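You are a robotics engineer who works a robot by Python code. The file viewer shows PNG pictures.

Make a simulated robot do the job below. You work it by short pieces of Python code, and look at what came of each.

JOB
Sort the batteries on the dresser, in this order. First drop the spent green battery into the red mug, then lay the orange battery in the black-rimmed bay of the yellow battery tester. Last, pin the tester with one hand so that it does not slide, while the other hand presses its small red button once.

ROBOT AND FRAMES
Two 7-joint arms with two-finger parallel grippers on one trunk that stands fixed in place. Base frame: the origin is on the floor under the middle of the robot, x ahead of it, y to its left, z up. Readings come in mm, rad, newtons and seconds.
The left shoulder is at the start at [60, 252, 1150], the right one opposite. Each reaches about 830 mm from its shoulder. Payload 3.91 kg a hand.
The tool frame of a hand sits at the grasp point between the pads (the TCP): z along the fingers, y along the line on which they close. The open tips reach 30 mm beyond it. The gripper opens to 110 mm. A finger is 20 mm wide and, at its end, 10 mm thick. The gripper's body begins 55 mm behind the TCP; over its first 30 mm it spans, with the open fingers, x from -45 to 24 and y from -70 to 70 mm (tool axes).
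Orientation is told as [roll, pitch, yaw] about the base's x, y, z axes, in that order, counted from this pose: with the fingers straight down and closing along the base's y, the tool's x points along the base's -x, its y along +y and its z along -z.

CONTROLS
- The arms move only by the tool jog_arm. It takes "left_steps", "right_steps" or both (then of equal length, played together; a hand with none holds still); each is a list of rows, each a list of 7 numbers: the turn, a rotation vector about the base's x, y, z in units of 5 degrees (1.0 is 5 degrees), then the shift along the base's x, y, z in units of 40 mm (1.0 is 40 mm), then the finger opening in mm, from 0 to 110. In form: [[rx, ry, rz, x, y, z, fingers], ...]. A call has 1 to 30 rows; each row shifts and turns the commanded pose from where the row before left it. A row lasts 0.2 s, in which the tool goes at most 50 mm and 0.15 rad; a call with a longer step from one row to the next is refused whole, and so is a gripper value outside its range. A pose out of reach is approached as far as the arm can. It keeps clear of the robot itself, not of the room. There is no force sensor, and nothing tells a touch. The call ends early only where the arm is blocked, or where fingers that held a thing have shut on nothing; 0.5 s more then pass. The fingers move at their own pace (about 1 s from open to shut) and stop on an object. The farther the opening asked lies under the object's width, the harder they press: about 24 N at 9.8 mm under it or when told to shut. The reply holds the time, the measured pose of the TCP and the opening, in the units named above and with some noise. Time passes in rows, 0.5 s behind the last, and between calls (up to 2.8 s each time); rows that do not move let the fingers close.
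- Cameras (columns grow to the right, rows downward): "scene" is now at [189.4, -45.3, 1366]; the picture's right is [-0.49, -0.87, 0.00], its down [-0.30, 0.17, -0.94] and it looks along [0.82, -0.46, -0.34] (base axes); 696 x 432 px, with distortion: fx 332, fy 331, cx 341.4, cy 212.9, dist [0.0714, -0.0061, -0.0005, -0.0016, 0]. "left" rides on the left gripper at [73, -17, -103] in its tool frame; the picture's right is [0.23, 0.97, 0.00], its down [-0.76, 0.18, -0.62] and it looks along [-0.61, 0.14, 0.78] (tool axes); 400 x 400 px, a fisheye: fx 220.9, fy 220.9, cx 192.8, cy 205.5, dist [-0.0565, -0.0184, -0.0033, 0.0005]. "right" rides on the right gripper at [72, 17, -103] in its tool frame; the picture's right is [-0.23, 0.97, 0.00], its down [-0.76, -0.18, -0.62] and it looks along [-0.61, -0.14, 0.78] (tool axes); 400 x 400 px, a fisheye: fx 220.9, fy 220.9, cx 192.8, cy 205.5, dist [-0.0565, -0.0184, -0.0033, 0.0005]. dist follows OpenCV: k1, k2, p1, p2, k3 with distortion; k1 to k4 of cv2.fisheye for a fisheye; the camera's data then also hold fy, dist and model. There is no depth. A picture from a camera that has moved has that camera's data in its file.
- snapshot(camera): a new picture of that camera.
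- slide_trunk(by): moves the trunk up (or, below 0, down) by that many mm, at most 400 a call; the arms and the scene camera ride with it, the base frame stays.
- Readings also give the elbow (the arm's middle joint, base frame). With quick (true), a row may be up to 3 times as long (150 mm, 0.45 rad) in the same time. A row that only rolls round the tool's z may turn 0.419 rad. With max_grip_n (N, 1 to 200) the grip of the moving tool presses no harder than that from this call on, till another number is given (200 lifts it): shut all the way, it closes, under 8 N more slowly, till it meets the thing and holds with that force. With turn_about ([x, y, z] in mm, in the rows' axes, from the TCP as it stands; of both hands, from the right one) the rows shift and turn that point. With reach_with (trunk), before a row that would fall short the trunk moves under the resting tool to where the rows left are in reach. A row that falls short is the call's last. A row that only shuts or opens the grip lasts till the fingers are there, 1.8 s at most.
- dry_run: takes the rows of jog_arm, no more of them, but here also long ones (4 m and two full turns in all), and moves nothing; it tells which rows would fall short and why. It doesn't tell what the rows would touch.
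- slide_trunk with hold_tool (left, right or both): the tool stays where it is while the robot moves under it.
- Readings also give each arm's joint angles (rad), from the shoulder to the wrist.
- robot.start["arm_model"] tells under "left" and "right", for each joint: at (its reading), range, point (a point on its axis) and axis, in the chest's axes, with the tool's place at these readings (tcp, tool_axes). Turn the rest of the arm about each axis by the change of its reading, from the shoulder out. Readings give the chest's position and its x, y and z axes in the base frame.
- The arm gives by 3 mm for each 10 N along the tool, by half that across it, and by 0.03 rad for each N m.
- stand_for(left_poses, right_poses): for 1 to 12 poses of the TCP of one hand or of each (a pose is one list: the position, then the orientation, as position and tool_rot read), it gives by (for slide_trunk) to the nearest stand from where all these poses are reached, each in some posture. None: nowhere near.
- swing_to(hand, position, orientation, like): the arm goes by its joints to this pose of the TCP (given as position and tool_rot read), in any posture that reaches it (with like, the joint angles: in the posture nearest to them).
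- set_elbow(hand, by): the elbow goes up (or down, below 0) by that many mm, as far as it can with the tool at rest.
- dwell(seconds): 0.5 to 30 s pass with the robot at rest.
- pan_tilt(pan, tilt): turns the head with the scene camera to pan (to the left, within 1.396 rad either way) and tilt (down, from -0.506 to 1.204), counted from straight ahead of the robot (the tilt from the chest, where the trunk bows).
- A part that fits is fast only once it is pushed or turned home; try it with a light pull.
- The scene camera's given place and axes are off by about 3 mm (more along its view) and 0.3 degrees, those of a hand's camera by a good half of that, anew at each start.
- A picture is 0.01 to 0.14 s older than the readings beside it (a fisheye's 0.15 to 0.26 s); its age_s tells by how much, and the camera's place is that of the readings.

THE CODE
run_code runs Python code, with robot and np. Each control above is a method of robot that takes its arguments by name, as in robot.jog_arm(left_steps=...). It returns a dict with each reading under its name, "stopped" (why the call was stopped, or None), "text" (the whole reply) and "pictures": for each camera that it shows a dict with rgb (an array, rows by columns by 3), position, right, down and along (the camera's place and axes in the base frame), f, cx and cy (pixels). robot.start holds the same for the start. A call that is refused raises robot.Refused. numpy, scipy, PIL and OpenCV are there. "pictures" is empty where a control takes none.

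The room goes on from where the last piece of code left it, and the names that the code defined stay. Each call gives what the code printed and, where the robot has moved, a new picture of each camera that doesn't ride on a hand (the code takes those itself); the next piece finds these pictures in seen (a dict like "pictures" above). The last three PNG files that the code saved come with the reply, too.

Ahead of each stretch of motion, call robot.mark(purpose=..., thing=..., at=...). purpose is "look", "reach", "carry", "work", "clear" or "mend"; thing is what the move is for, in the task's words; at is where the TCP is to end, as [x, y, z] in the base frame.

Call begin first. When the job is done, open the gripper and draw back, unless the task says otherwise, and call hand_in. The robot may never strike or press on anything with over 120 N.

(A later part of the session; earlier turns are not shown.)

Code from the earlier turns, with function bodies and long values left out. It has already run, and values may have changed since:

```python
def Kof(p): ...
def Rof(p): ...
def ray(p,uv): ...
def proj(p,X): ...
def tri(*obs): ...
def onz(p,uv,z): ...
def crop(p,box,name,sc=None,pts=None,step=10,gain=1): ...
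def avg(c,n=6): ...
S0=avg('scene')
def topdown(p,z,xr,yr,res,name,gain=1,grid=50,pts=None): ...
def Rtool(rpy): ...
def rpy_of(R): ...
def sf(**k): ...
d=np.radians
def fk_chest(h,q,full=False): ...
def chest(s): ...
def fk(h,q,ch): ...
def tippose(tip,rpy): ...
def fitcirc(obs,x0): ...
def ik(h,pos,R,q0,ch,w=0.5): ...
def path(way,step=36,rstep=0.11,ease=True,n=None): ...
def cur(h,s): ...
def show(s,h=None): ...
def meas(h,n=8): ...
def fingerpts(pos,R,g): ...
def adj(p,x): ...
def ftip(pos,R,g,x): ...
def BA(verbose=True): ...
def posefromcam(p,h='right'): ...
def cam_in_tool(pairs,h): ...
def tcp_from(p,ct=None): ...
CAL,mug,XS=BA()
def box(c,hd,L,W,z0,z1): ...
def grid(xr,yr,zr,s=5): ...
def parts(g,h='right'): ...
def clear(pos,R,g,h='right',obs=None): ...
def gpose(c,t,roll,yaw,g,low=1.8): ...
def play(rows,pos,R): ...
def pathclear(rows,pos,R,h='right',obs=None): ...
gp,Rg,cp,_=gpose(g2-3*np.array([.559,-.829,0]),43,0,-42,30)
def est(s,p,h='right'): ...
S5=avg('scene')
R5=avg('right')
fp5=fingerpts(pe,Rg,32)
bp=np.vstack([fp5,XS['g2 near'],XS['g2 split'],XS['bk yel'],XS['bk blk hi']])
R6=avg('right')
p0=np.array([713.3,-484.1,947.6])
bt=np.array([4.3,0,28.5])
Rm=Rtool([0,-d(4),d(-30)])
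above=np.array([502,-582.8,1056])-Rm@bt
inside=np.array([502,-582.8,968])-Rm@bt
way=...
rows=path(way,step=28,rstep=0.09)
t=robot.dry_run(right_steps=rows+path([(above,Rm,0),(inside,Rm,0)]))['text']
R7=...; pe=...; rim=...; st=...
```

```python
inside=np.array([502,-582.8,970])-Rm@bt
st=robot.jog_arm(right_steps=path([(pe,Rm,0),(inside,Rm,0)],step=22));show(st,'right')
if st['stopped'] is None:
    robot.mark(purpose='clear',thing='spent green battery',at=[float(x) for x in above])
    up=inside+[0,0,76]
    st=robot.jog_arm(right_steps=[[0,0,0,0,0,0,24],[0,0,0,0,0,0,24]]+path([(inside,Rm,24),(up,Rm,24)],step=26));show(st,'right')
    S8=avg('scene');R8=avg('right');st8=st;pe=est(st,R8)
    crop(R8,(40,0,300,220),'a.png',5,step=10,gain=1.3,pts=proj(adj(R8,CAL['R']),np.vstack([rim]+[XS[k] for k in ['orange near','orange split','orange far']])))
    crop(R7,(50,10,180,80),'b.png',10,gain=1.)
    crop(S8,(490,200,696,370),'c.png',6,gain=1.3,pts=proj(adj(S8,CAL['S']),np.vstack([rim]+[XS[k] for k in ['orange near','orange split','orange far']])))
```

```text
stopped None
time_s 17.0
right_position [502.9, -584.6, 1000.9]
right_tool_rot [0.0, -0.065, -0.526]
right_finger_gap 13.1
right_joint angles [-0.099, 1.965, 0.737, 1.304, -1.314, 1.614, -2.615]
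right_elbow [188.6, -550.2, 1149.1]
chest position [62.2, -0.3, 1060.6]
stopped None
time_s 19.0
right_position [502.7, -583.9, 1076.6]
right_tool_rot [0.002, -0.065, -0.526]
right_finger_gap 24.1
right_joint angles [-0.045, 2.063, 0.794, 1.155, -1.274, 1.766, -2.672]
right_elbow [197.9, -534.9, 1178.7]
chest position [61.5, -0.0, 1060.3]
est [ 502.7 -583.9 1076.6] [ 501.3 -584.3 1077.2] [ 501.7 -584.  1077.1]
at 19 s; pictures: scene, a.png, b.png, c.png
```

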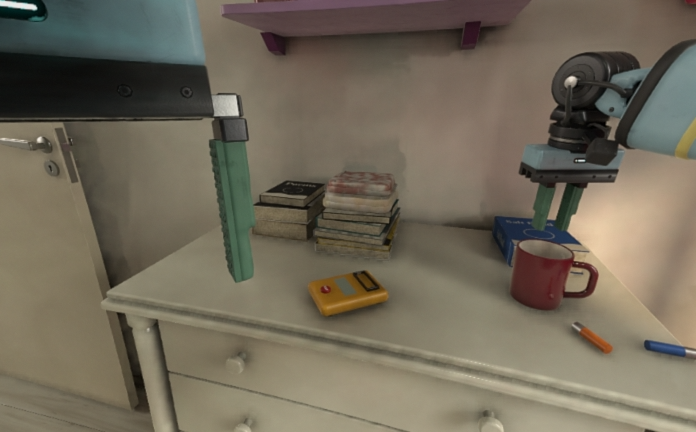

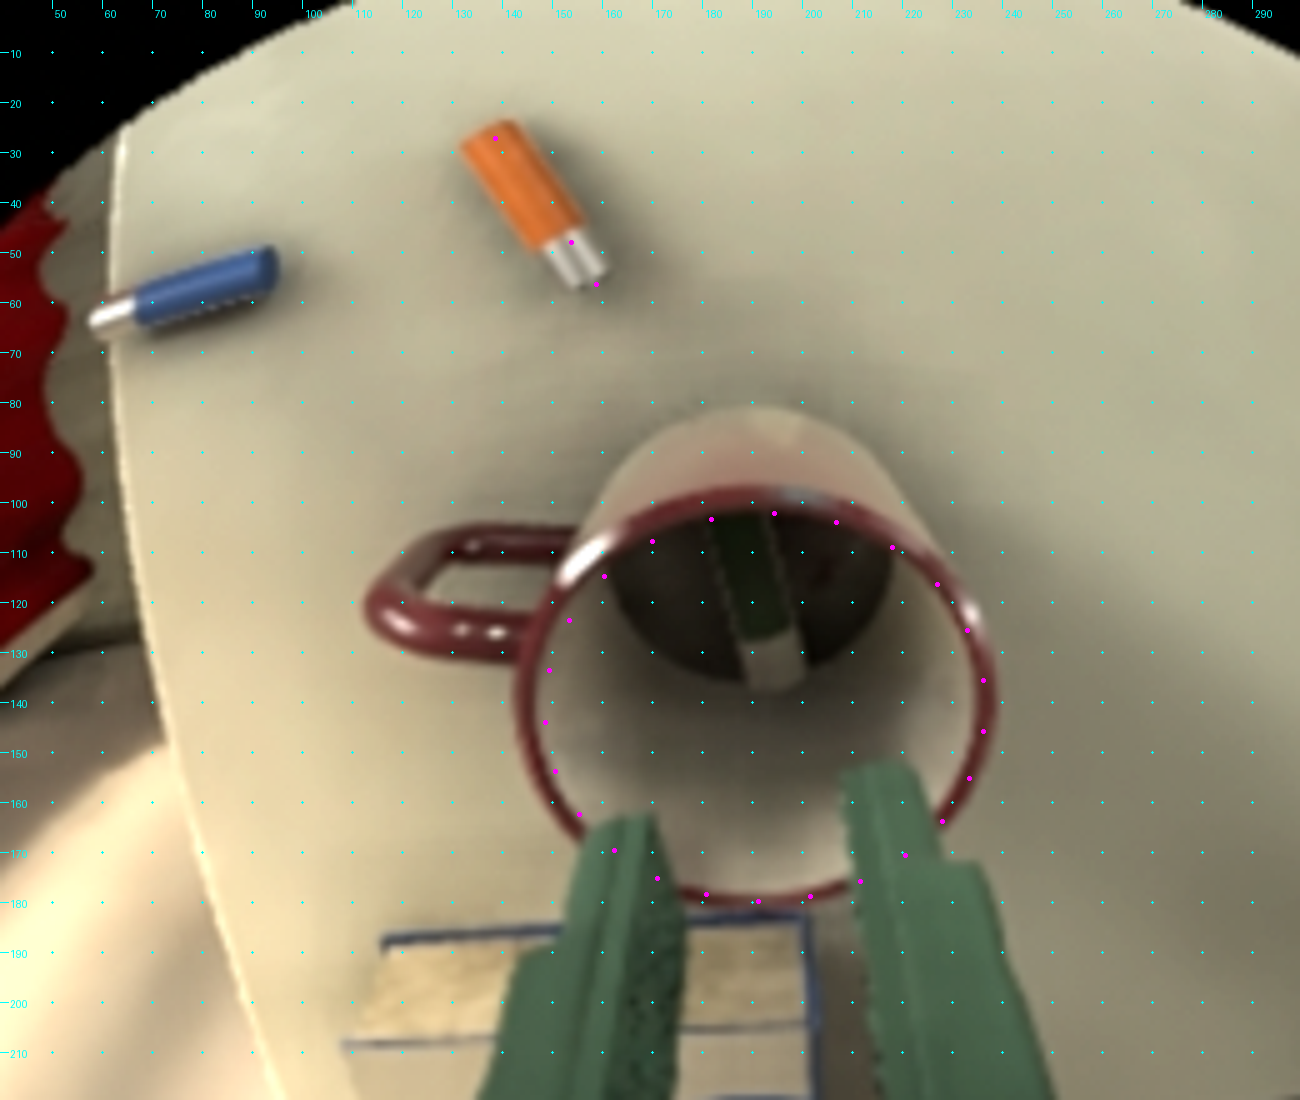

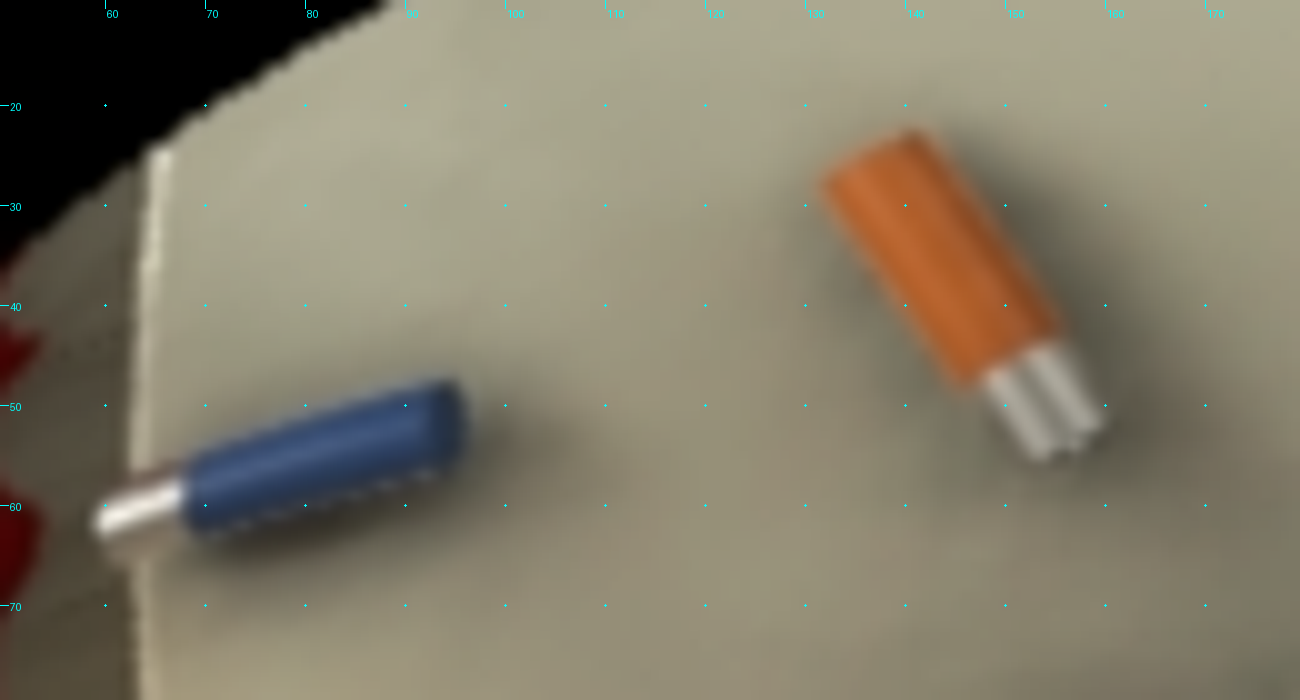

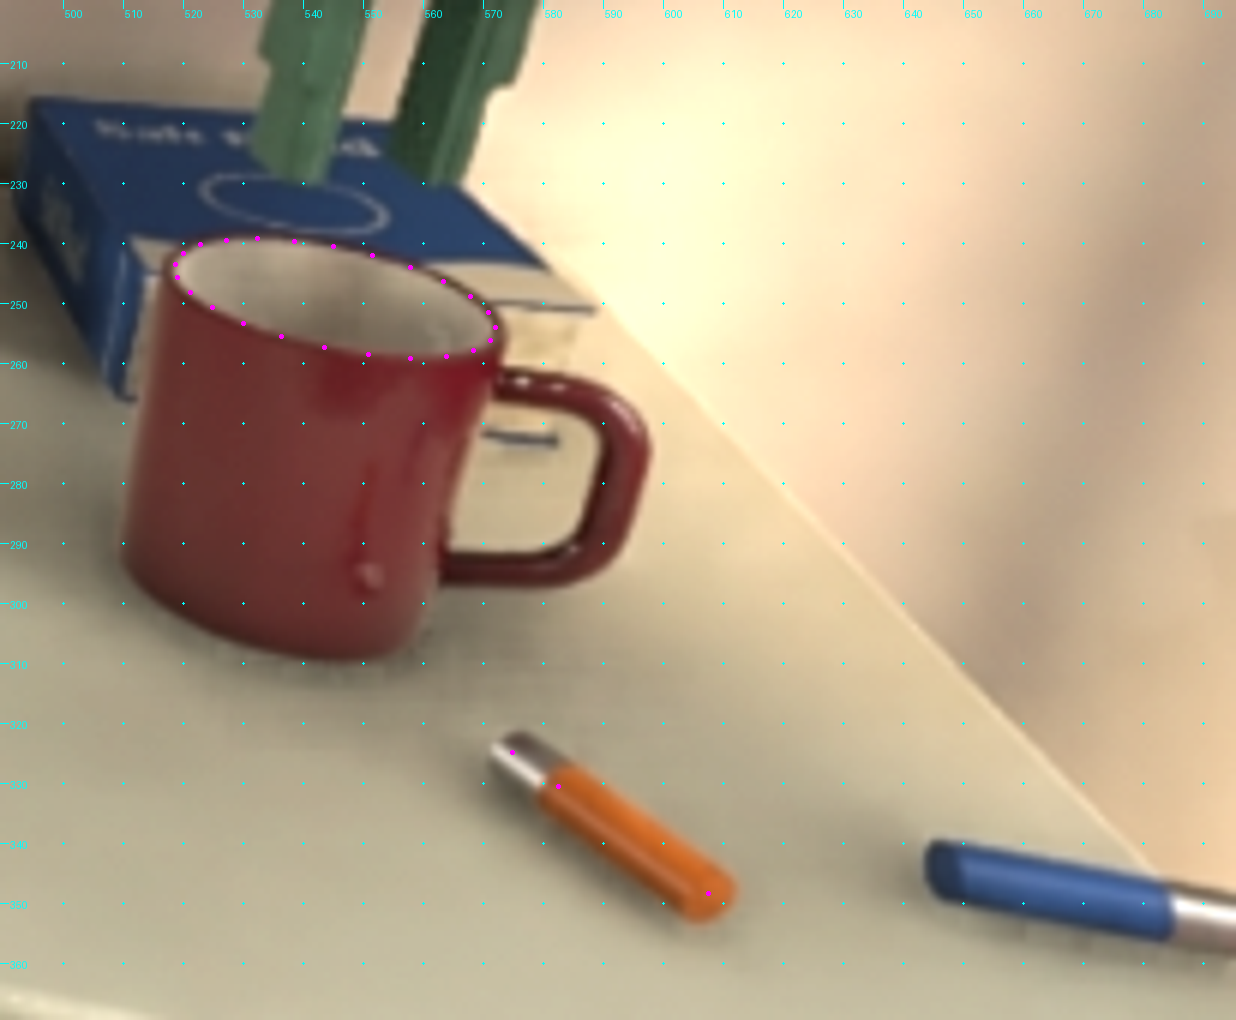

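```python
oc=np.array([401.3,-552.8,923.4]);Rr=Rtool([0,-d(3),d(-16)])
op=oc-26.2*Rr[:,2];pre=op+[-3,1,42]
rows=path([(pe,Rm,24),(np.array([428,-561,1066.]),Rtool([0,-d(3),d(-19)]),32),(pre,Rr,34)],step=27)
pc=pathclear(rows,pe,Rm);print(len(rows),pc,clear(op,Rr,34))
t=robot.dry_run(right_steps=rows+path([(pre,Rr,34),(op,Rr,34)]))['text'];print(t)
if t.startswith('every row') and min(list(pc.values())+[99])>15:
    robot.mark(purpose='reach',thing='orange battery',at=[float(x) for x in op])
    st=robot.jog_arm(right_steps=rows);show(st,'right');print(pre)
    S9=avg('scene');R9=avg('right');st9=st;pe=est(st,R9)
    bp=np.vstack([fingerpts(pe,Rr,34)]+[XS[k] for k in ['orange near','orange split','orange far']])
    crop(R9,(110,70,270,210),'a.png',7,gain=1.1,pts=proj(adj(R9,CAL['R']),bp))
    crop(S9,(490,200,696,370),'c.png',6,gain=1.3,pts=proj(adj(S9,CAL['S']),bp))
```

```text
8 {'fing/mug': 31.1} {'fing/table': 2.4, 'body/mug': 24.4}
every row is in reach
stopped None
time_s 21.1
right_position [396.9, -551.7, 989.7]
right_tool_rot [0.002, -0.05, -0.284]
right_finger_gap 35.2
right_joint angles [0.253, 1.562, 0.728, 1.792, -1.51, 1.923, -2.632]
right_elbow [105.8, -583.7, 1059.1]
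chest position [61.5, -0.1, 1060.4]
[ 396.98191599 -551.42204549  991.56409381]
est [ 396.9 -551.7  989.7] [ 395.5 -550.1  989. ] [ 395.8 -551.   990. ]
at 21 s; pictures: scene, a.png, c.png
```

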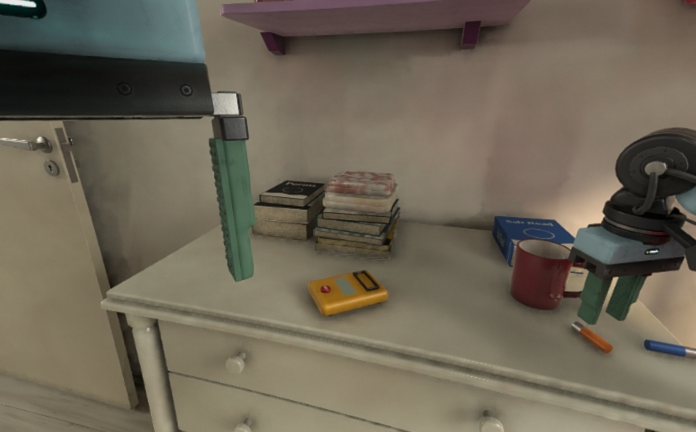

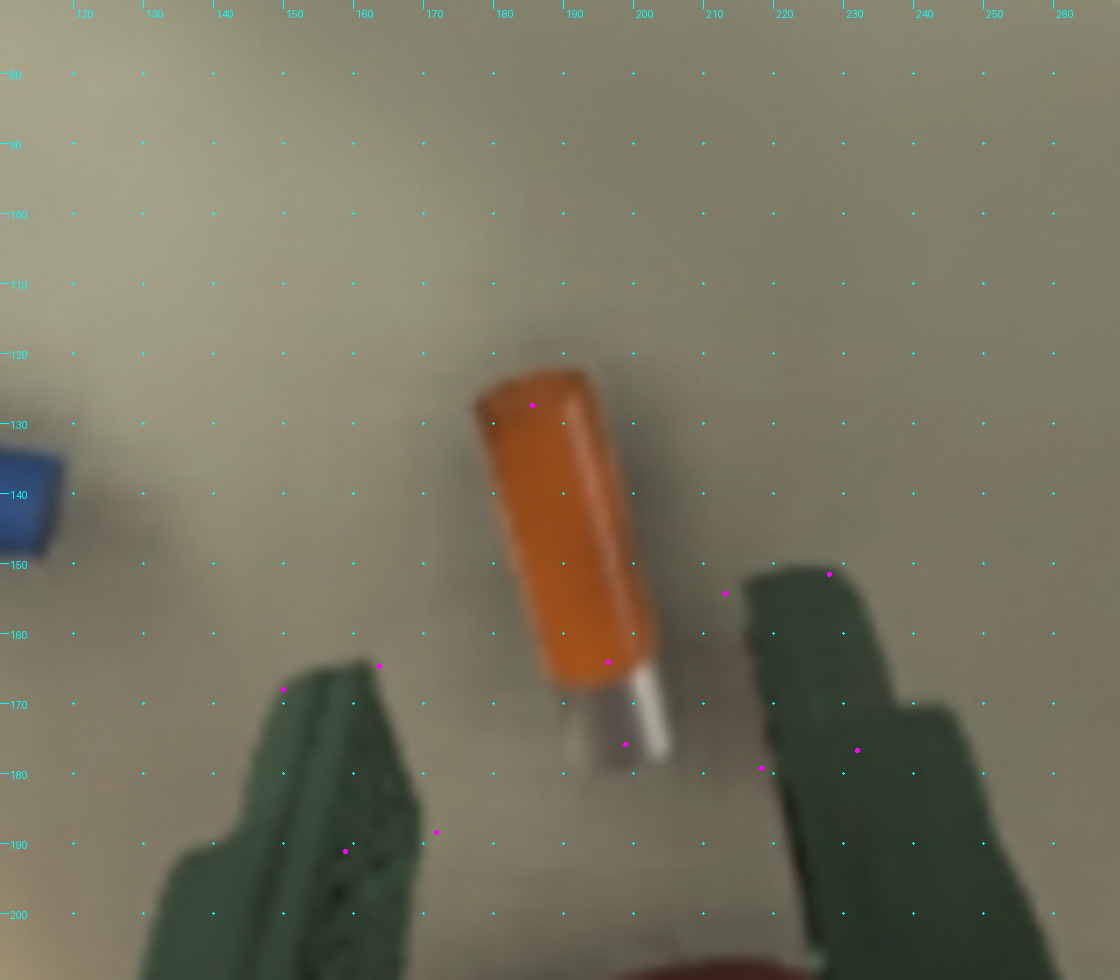

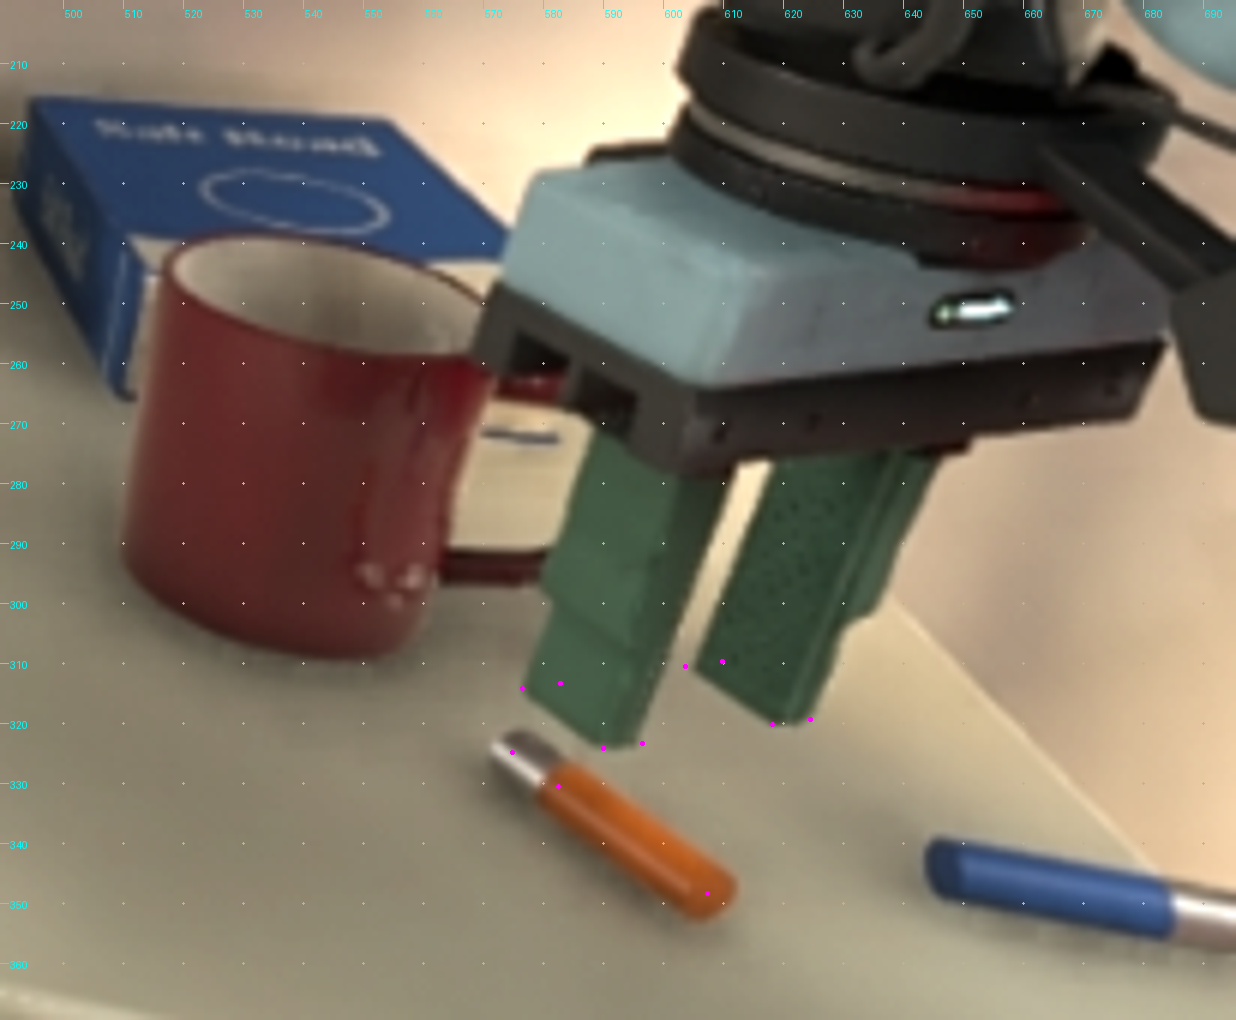

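```python
R9a=adj(R9,CAL['R'])
a_,b_=onz(R9a,(185.5,126.8),923.4),onz(R9a,(198.5,177.6),923.4);v=b_-a_;print(a_,b_,np.linalg.norm(v),np.degrees(np.arctan2(v[1],v[0])))
oc=(oc+(a_+b_)/2)/2;op=oc-26.2*Rr[:,2]
st=robot.jog_arm(right_steps=path([(pe,Rr,34),(op,Rr,34)],step=14));show(st,'right');print(op)
S10=avg('scene');R10=avg('right');st10=st;pe=est(st,R10)
bp=np.vstack([fingerpts(pe,Rr,34)]+[XS[k] for k in ['orange near','orange split','orange far']])
crop(R10,(110,100,270,240),'a.png',7,gain=1.3,pts=proj(adj(R10,CAL['R']),bp))
crop(S10,(490,200,696,370),'c.png',6,gain=1.3,pts=proj(adj(S10,CAL['S']),bp))
```

```text
[ 378.3 -545.4  923.4] [ 426.5 -559.8  923.4] 50.30506932705687 -16.633788307199623
stopped None
time_s 22.3
right_position [401.3, -552.0, 949.3]
right_tool_rot [0.002, -0.05, -0.284]
right_finger_gap 35.2
right_joint angles [0.215, 1.518, 0.674, 1.817, -1.566, 1.841, -2.641]
right_elbow [100.6, -585.8, 1042.7]
chest position [61.6, -0.1, 1060.4]
[ 400.53191599 -552.32204549  949.56409381]
est [ 401.3 -552.   949.3] [ 400.4 -552.8  949. ] [ 401.2 -552.1  948.7]
at 22 s; pictures: scene, a.png, c.png
```

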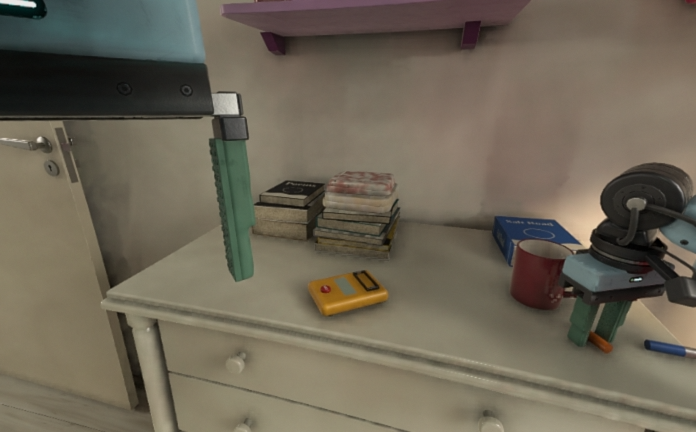

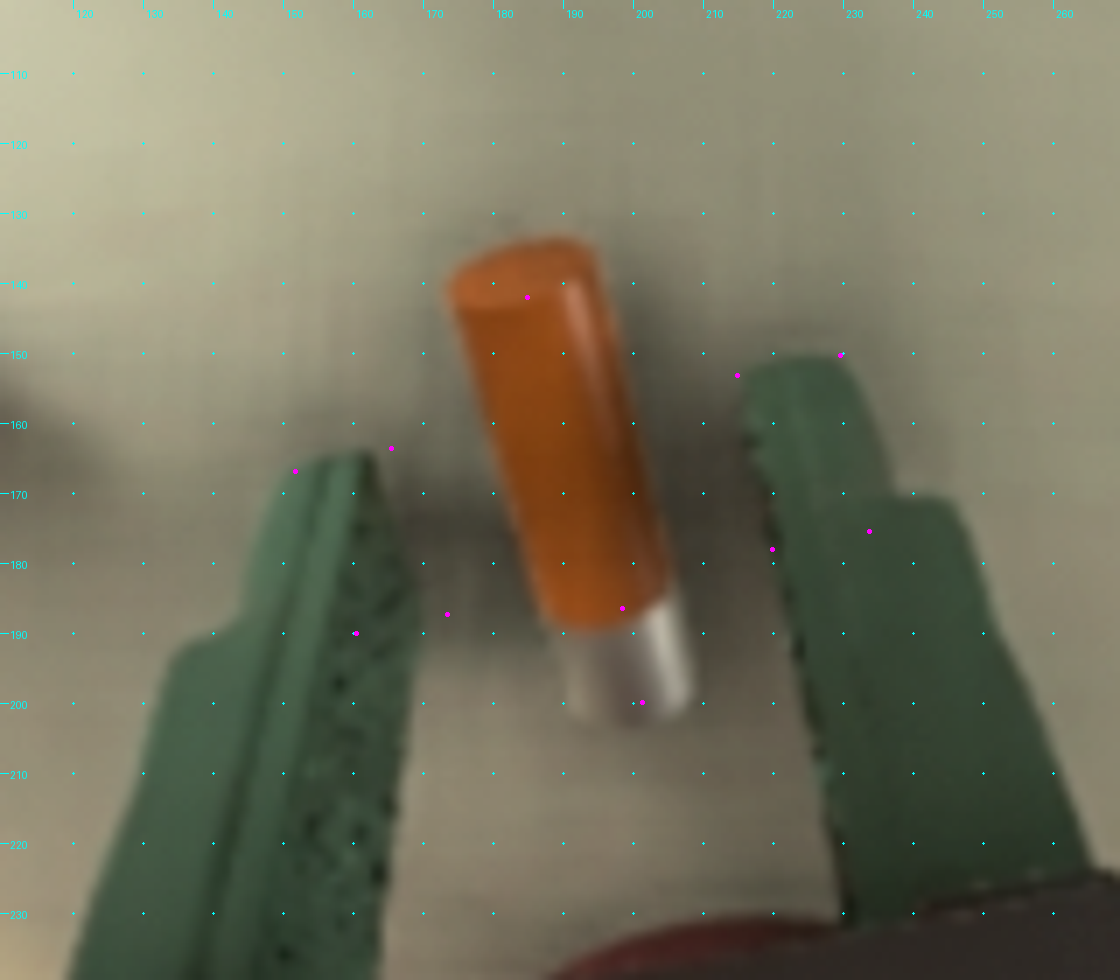

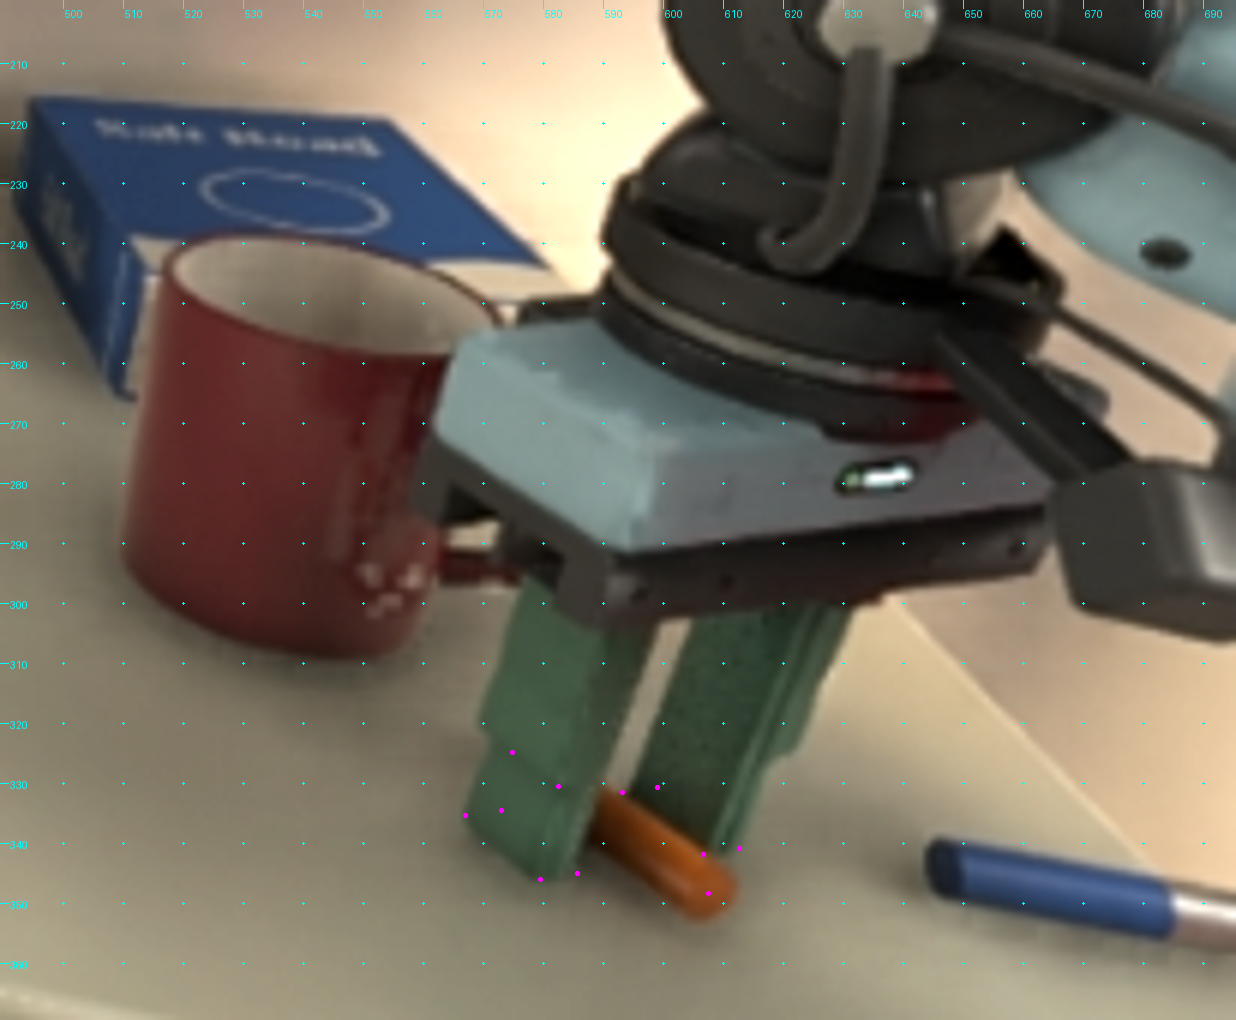

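```python
st=robot.jog_arm(right_steps=[[0,0,0,0,0,0,0]],max_grip_n=14);show(st,'right')
R11=avg('right');st11=st;pe2=est(st,R11);pe=(pe+pe2)/2;pgrasp=pe.copy()
crop(R11,(110,100,270,240),'a.png',7,gain=1.3)
Rb=Rtool([0,-d(3),d(-7)]);bc=np.array([648,-330.3,949.5]);bpz=bc-25.6*Rb[:,2];pre=bpz+[0,0,42]
rows=path([(pe,Rr,0),(pe+[0,8,42],Rr,0),(np.array([470,-440,1025.]),Rtool([0,-d(3),d(-12)]),0),(np.array([600,-350,1015.]),Rtool([0,-d(3),d(-8)]),0),(pre,Rb,0)],step=32)
pc=pathclear([r[:6]+[14] for r in rows],pe,Rr);print(len(rows),pc,clear(bpz,Rb,24))
t=robot.dry_run(right_steps=rows+path([(pre,Rb,0),(bpz,Rb,0)]))['text'];print(t)
if 11<st['right_finger_gap']<15.5 and t.startswith('every row') and min([v for k,v in pc.items() if 'table' not in k]+[99])>15:
    robot.mark(purpose='carry',thing='orange battery',at=[float(x) for x in bpz])
    st=robot.jog_arm(right_steps=rows);show(st,'right');print(pre)
    S12=avg('scene');R12=avg('right');st12=st;pe=est(st,R12)
    bp=np.vstack([fingerpts(pe,Rb,13)]+[XS[k] for k in XS if k.startswith('bay') or k in('button','disp')])
    crop(R12,(140,60,340,220),'b.png',7,gain=1.2,pts=proj(adj(R12,CAL['R']),bp))
    crop(S12,(295,215,405,325),'c.png',10,gain=1.4,pts=proj(adj(S12,CAL['S']),bp))
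```

```text
stopped None
time_s 23.8
right_position [401.8, -550.8, 949.2]
right_tool_rot [0.002, -0.05, -0.284]
right_finger_gap 13.1
right_joint angles [0.215, 1.52, 0.674, 1.815, -1.564, 1.843, -2.641]
right_elbow [101.0, -585.4, 1044.8]
chest position [61.6, -0.1, 1060.4]
est [ 401.8 -550.8  949.2] [ 401.5 -552.1  949. ] [ 401.  -552.3  949.2]
15 {'fing/table': 13.4, 'body/mug': 24.4} {'fing/tester': -3.4, 'fing/table': 27.9}
every row is in reach
stopped None
time_s 27.3
right_position [649.1, -330.2, 1016.9]
right_tool_rot [0.0, -0.05, -0.123]
right_finger_gap 13.1
right_joint angles [-0.506, 2.56, 1.1, 1.026, -1.155, 1.587, -2.658]
right_elbow [345.2, -415.1, 1176.1]
chest position [61.6, -0.2, 1060.7]
[ 646.67018619 -330.1367194  1017.06491609]
est [ 649.1 -330.2 1016.9] [ 647.8 -330.4 1015.9] [ 648.1 -331.4 1016.3]
at 27 s; pictures: scene, a.png, b.png, c.png
```

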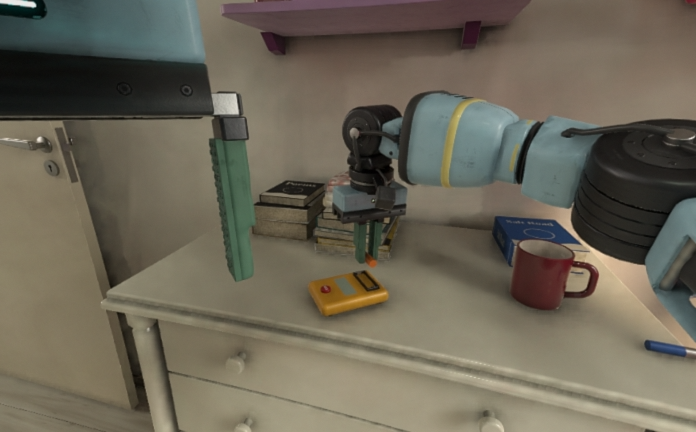

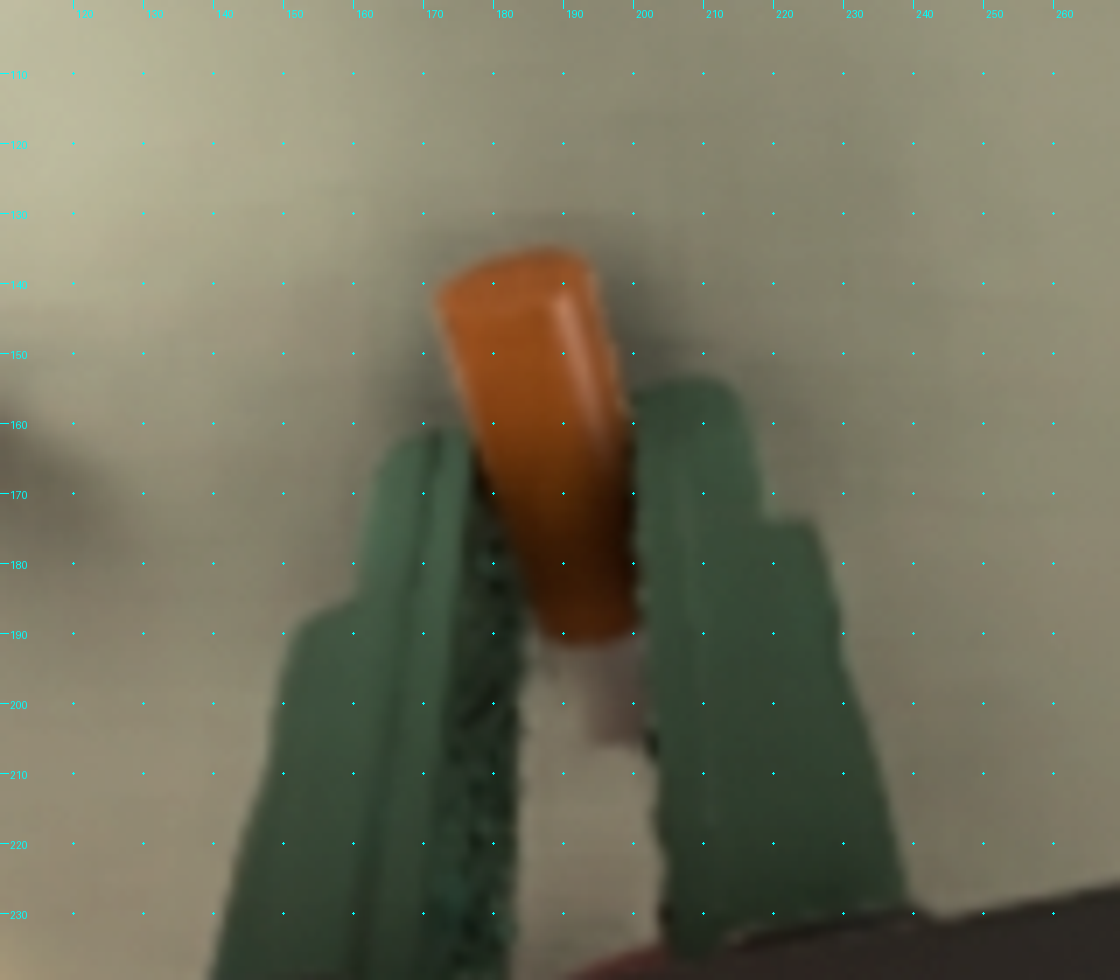

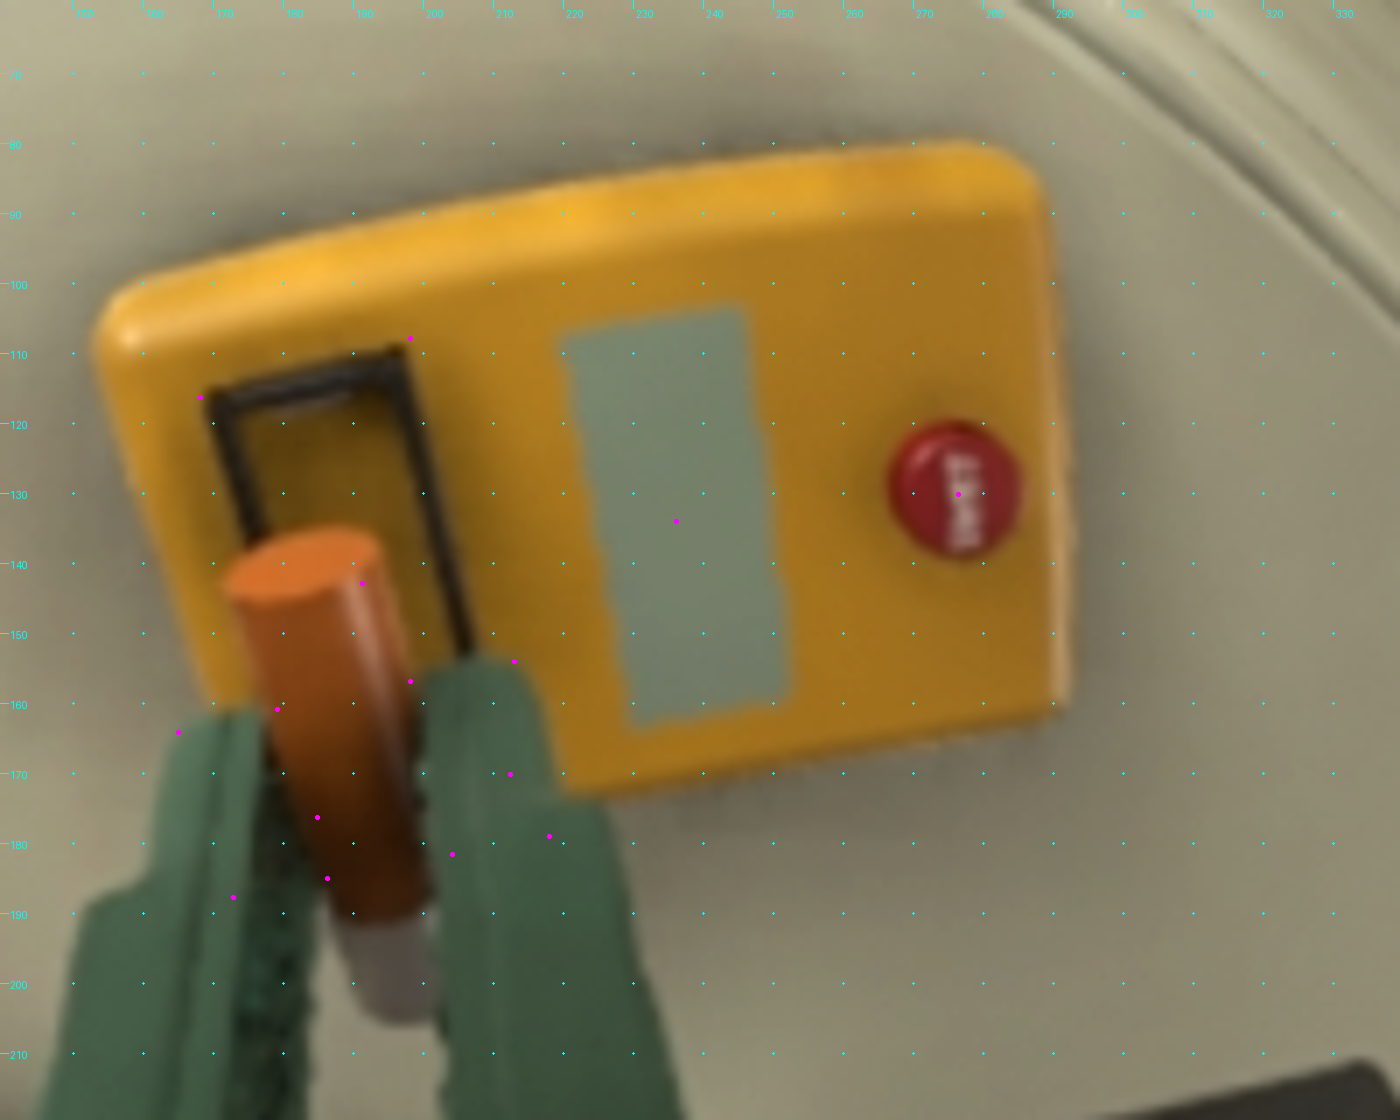

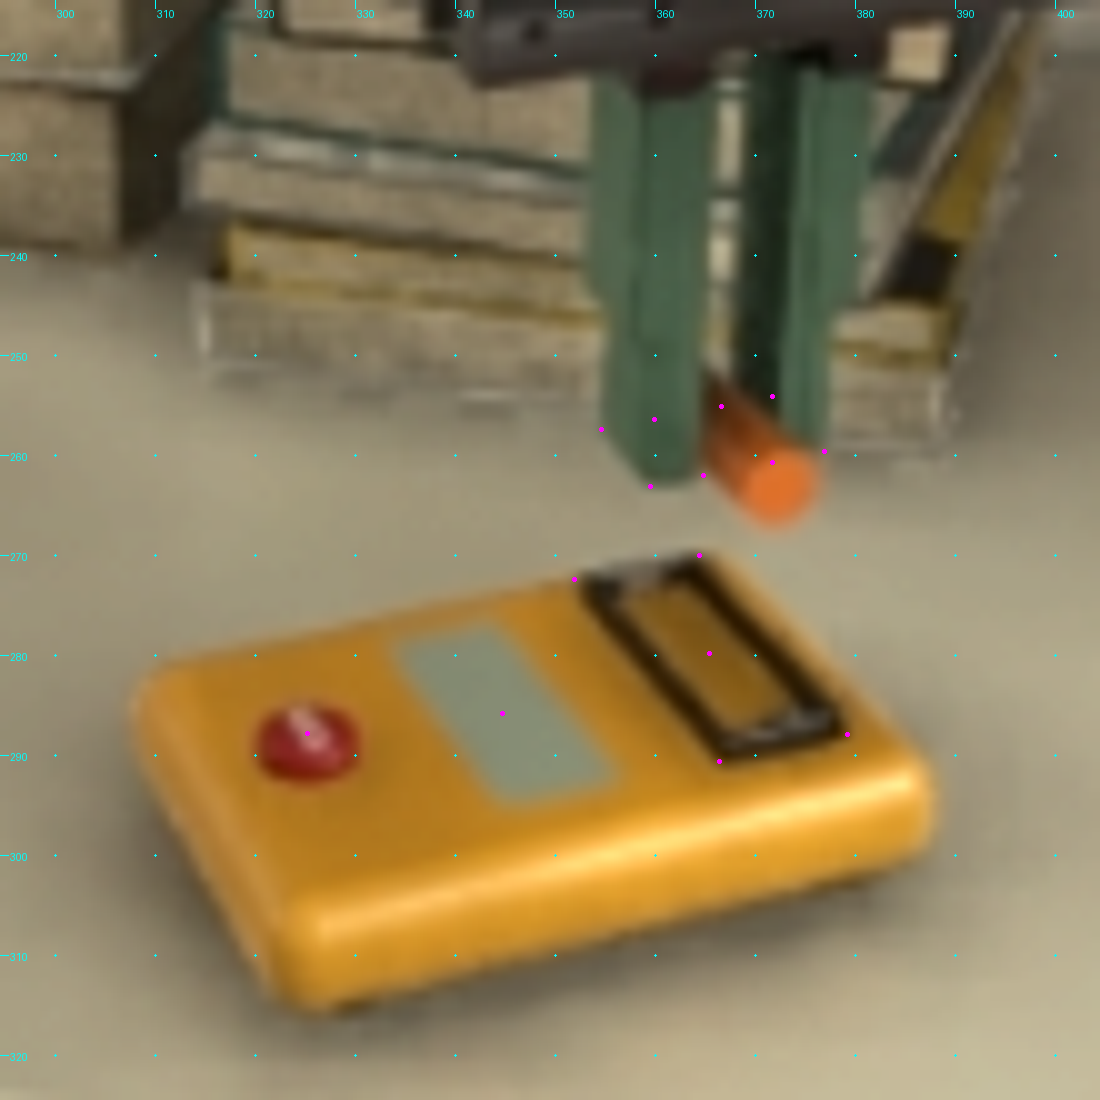

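```python
Ra,Sa,S0a=adj(R12,CAL['R']),adj(S12,CAL['S']),adj(S0,CAL['S'])
D={'d nR':((219,107),(356.8,293),(346,333.7)),'d nL':((246,102.5),(344,295.7),(334.8,336.8)),'d fL':((252.5,159.3),(333,278.6),(325.7,318.2)),'d fR':((229.3,163.7),(344,276.3),(336,315.6)),
'bay nR':((168.3,115.5),(379,288),(366.4,328.2)),'bay nL':((197.3,108.5),(366.5,290.8),(355.3,331.3)),'btn':((277.2,131),(325.3,287.2),(317.8,328))}
T={}
for k,(a,b,c) in D.items():
    T[k],e=tri((Ra,a),(Sa,b));print(k,T[k],e,tri((Ra,a),(S0a,c)))
bn,e=tri((Ra,(182.7,140.2)),(Sa,(372.3,263.2)));print('bat near',bn,e,Rb.T@(bn-pe))
for a,b in [('d nR','d fR'),('d nL','d fL')]:
    v=onz(Ra,D[b][0],942)-onz(Ra,D[a][0],942);print(np.degrees(np.arctan2(v[1],v[0])),np.linalg.norm(v))
topdown(Ra,946,(595,705),(-365,-225),0.125,'a.png',1.3,grid=10)
topdown(S0a,946,(595,705),(-365,-225),0.125,'b.png',1.5,grid=10)
crop(S12,(345,245,390,300),'c.png',20,gain=1.9,step=5)
```

```text
d nR [ 625.2 -298.3  942. ] [0.2, 0.2] (array([ 625.3, -298.2,  942. ]), [0.0, 0.0])
d nL [ 627.7 -275.6  942.6] [0.2, 0.2] (array([ 627.4, -275.8,  942.8]), [0.1, 0.1])
d fL [ 681.4 -283.1  944.1] [0.2, 0.2] (array([ 680.5, -283.4,  944.8]), [0.5, 0.5])
d fR [ 679.8 -304.8  943.2] [0.0, 0.0] (array([ 678.7, -305.2,  944.1]), [0.6, 0.6])
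bay nR [ 618.2 -338.6  943.1] [0.2, 0.2] (array([ 618.1, -338.5,  943.6]), [0.2, 0.2])
bay nL [ 620.7 -314.9  943.6] [0.1, 0.1] (array([ 620.3, -315. ,  944.3]), [0.1, 0.1])
btn [ 657.4 -256.   948.3] [0.2, 0.2] (array([ 657.4, -256. ,  948.6]), [0.0, 0.0])
bat near [ 623.9 -327.2  990.7] [0.4, 0.4] [25.98268231  0.47233873 24.35559551]
-6.818214571651886 55.59316504751286
-7.227193288313082 55.64207041439052
at 27 s; pictures: a.png, b.png, c.png
```

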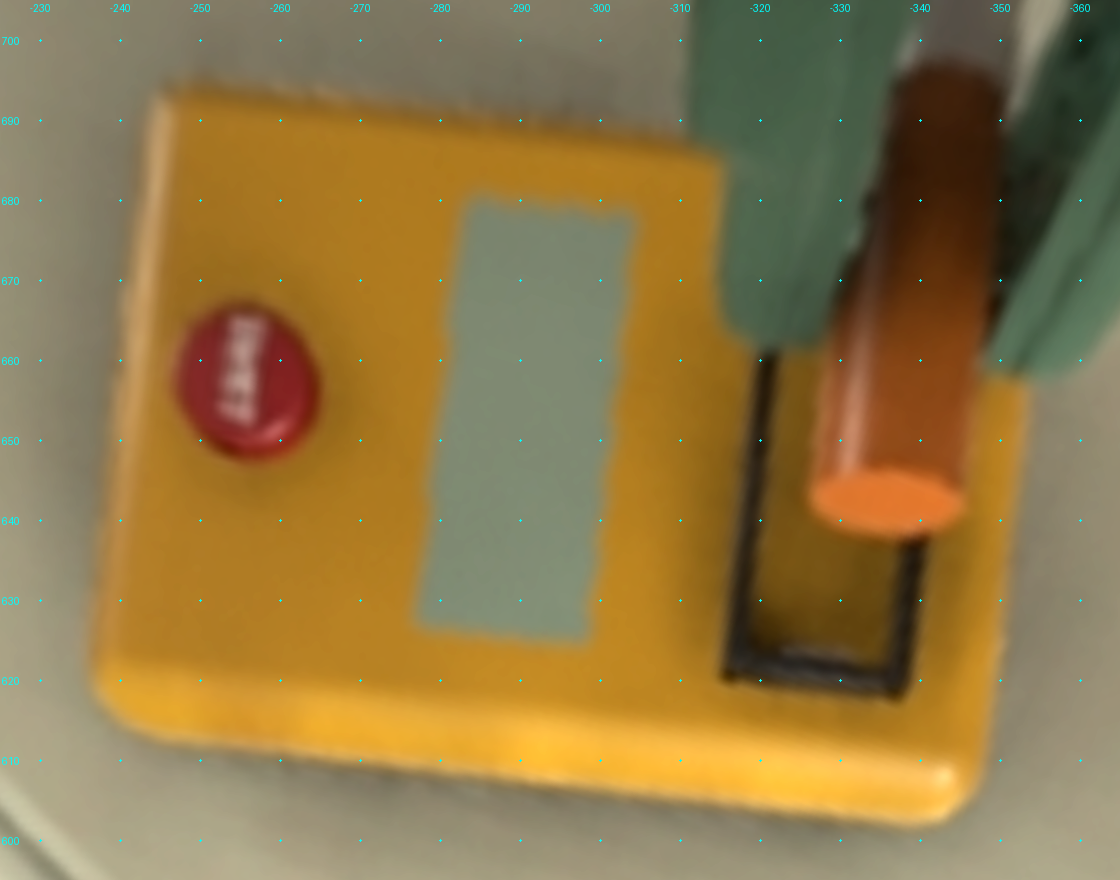

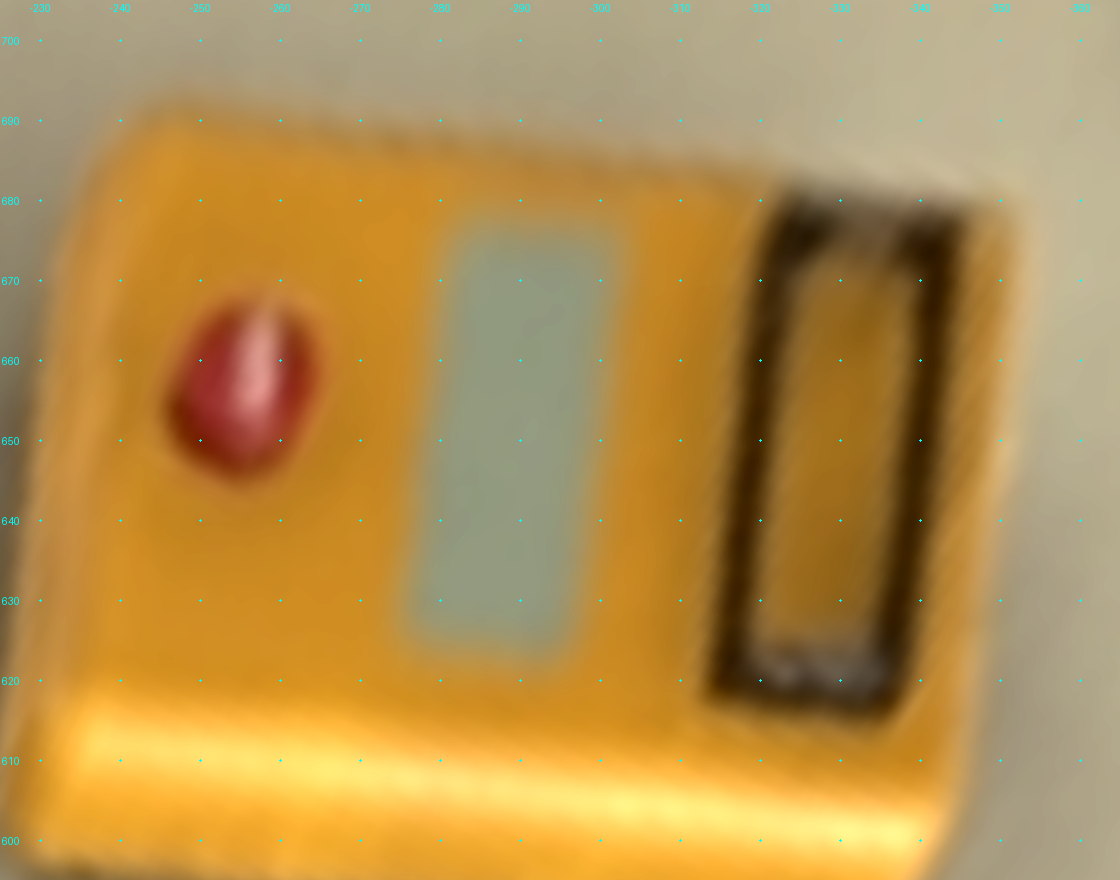

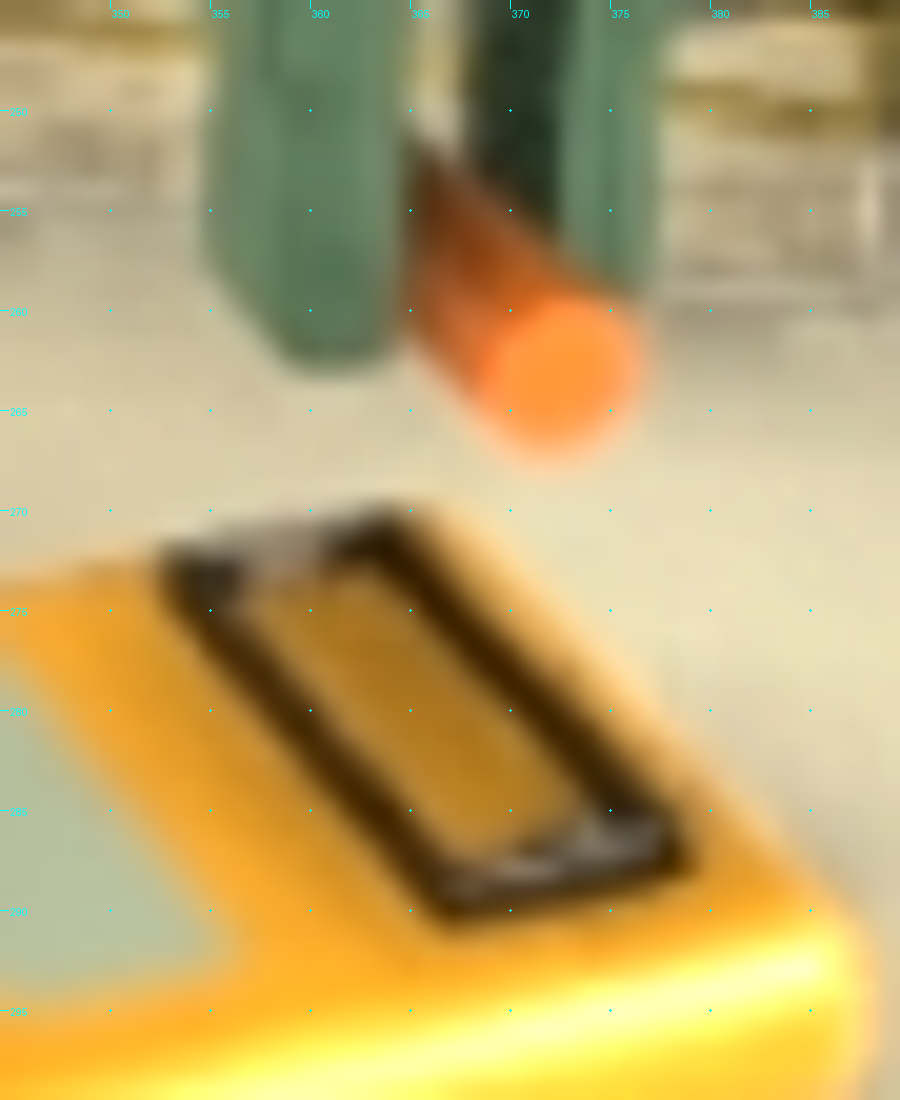

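```python
tgt=pe+[-0.5,0,-38.8]
st=robot.jog_arm(right_steps=path([(pe,Rb,0),(tgt,Rb,0)],step=10));show(st,'right');print(tgt)
S13=avg('scene');R13=avg('right');st13=st;pe=est(st,R13)
crop(R13,(130,80,340,240),'b.png',6,gain=1.4)
crop(S13,(335,240,400,310),'c.png',15,gain=1.8,step=5)
```

```text
stopped None
time_s 28.7
right_position [647.5, -330.5, 980.4]
right_tool_rot [0.002, -0.05, -0.125]
right_finger_gap 13.1
right_joint angles [-0.539, 2.532, 1.073, 1.1, -1.166, 1.506, -2.623]
right_elbow [343.3, -420.5, 1164.8]
chest position [61.5, -0.1, 1060.7]
[ 647.83093262 -330.67562725  977.58204553]
est [ 647.5 -330.5  980.4] [ 647.5 -328.8  980.9] [ 647.1 -329.7  980.4]
at 29 s; pictures: scene, b.png, c.png
```

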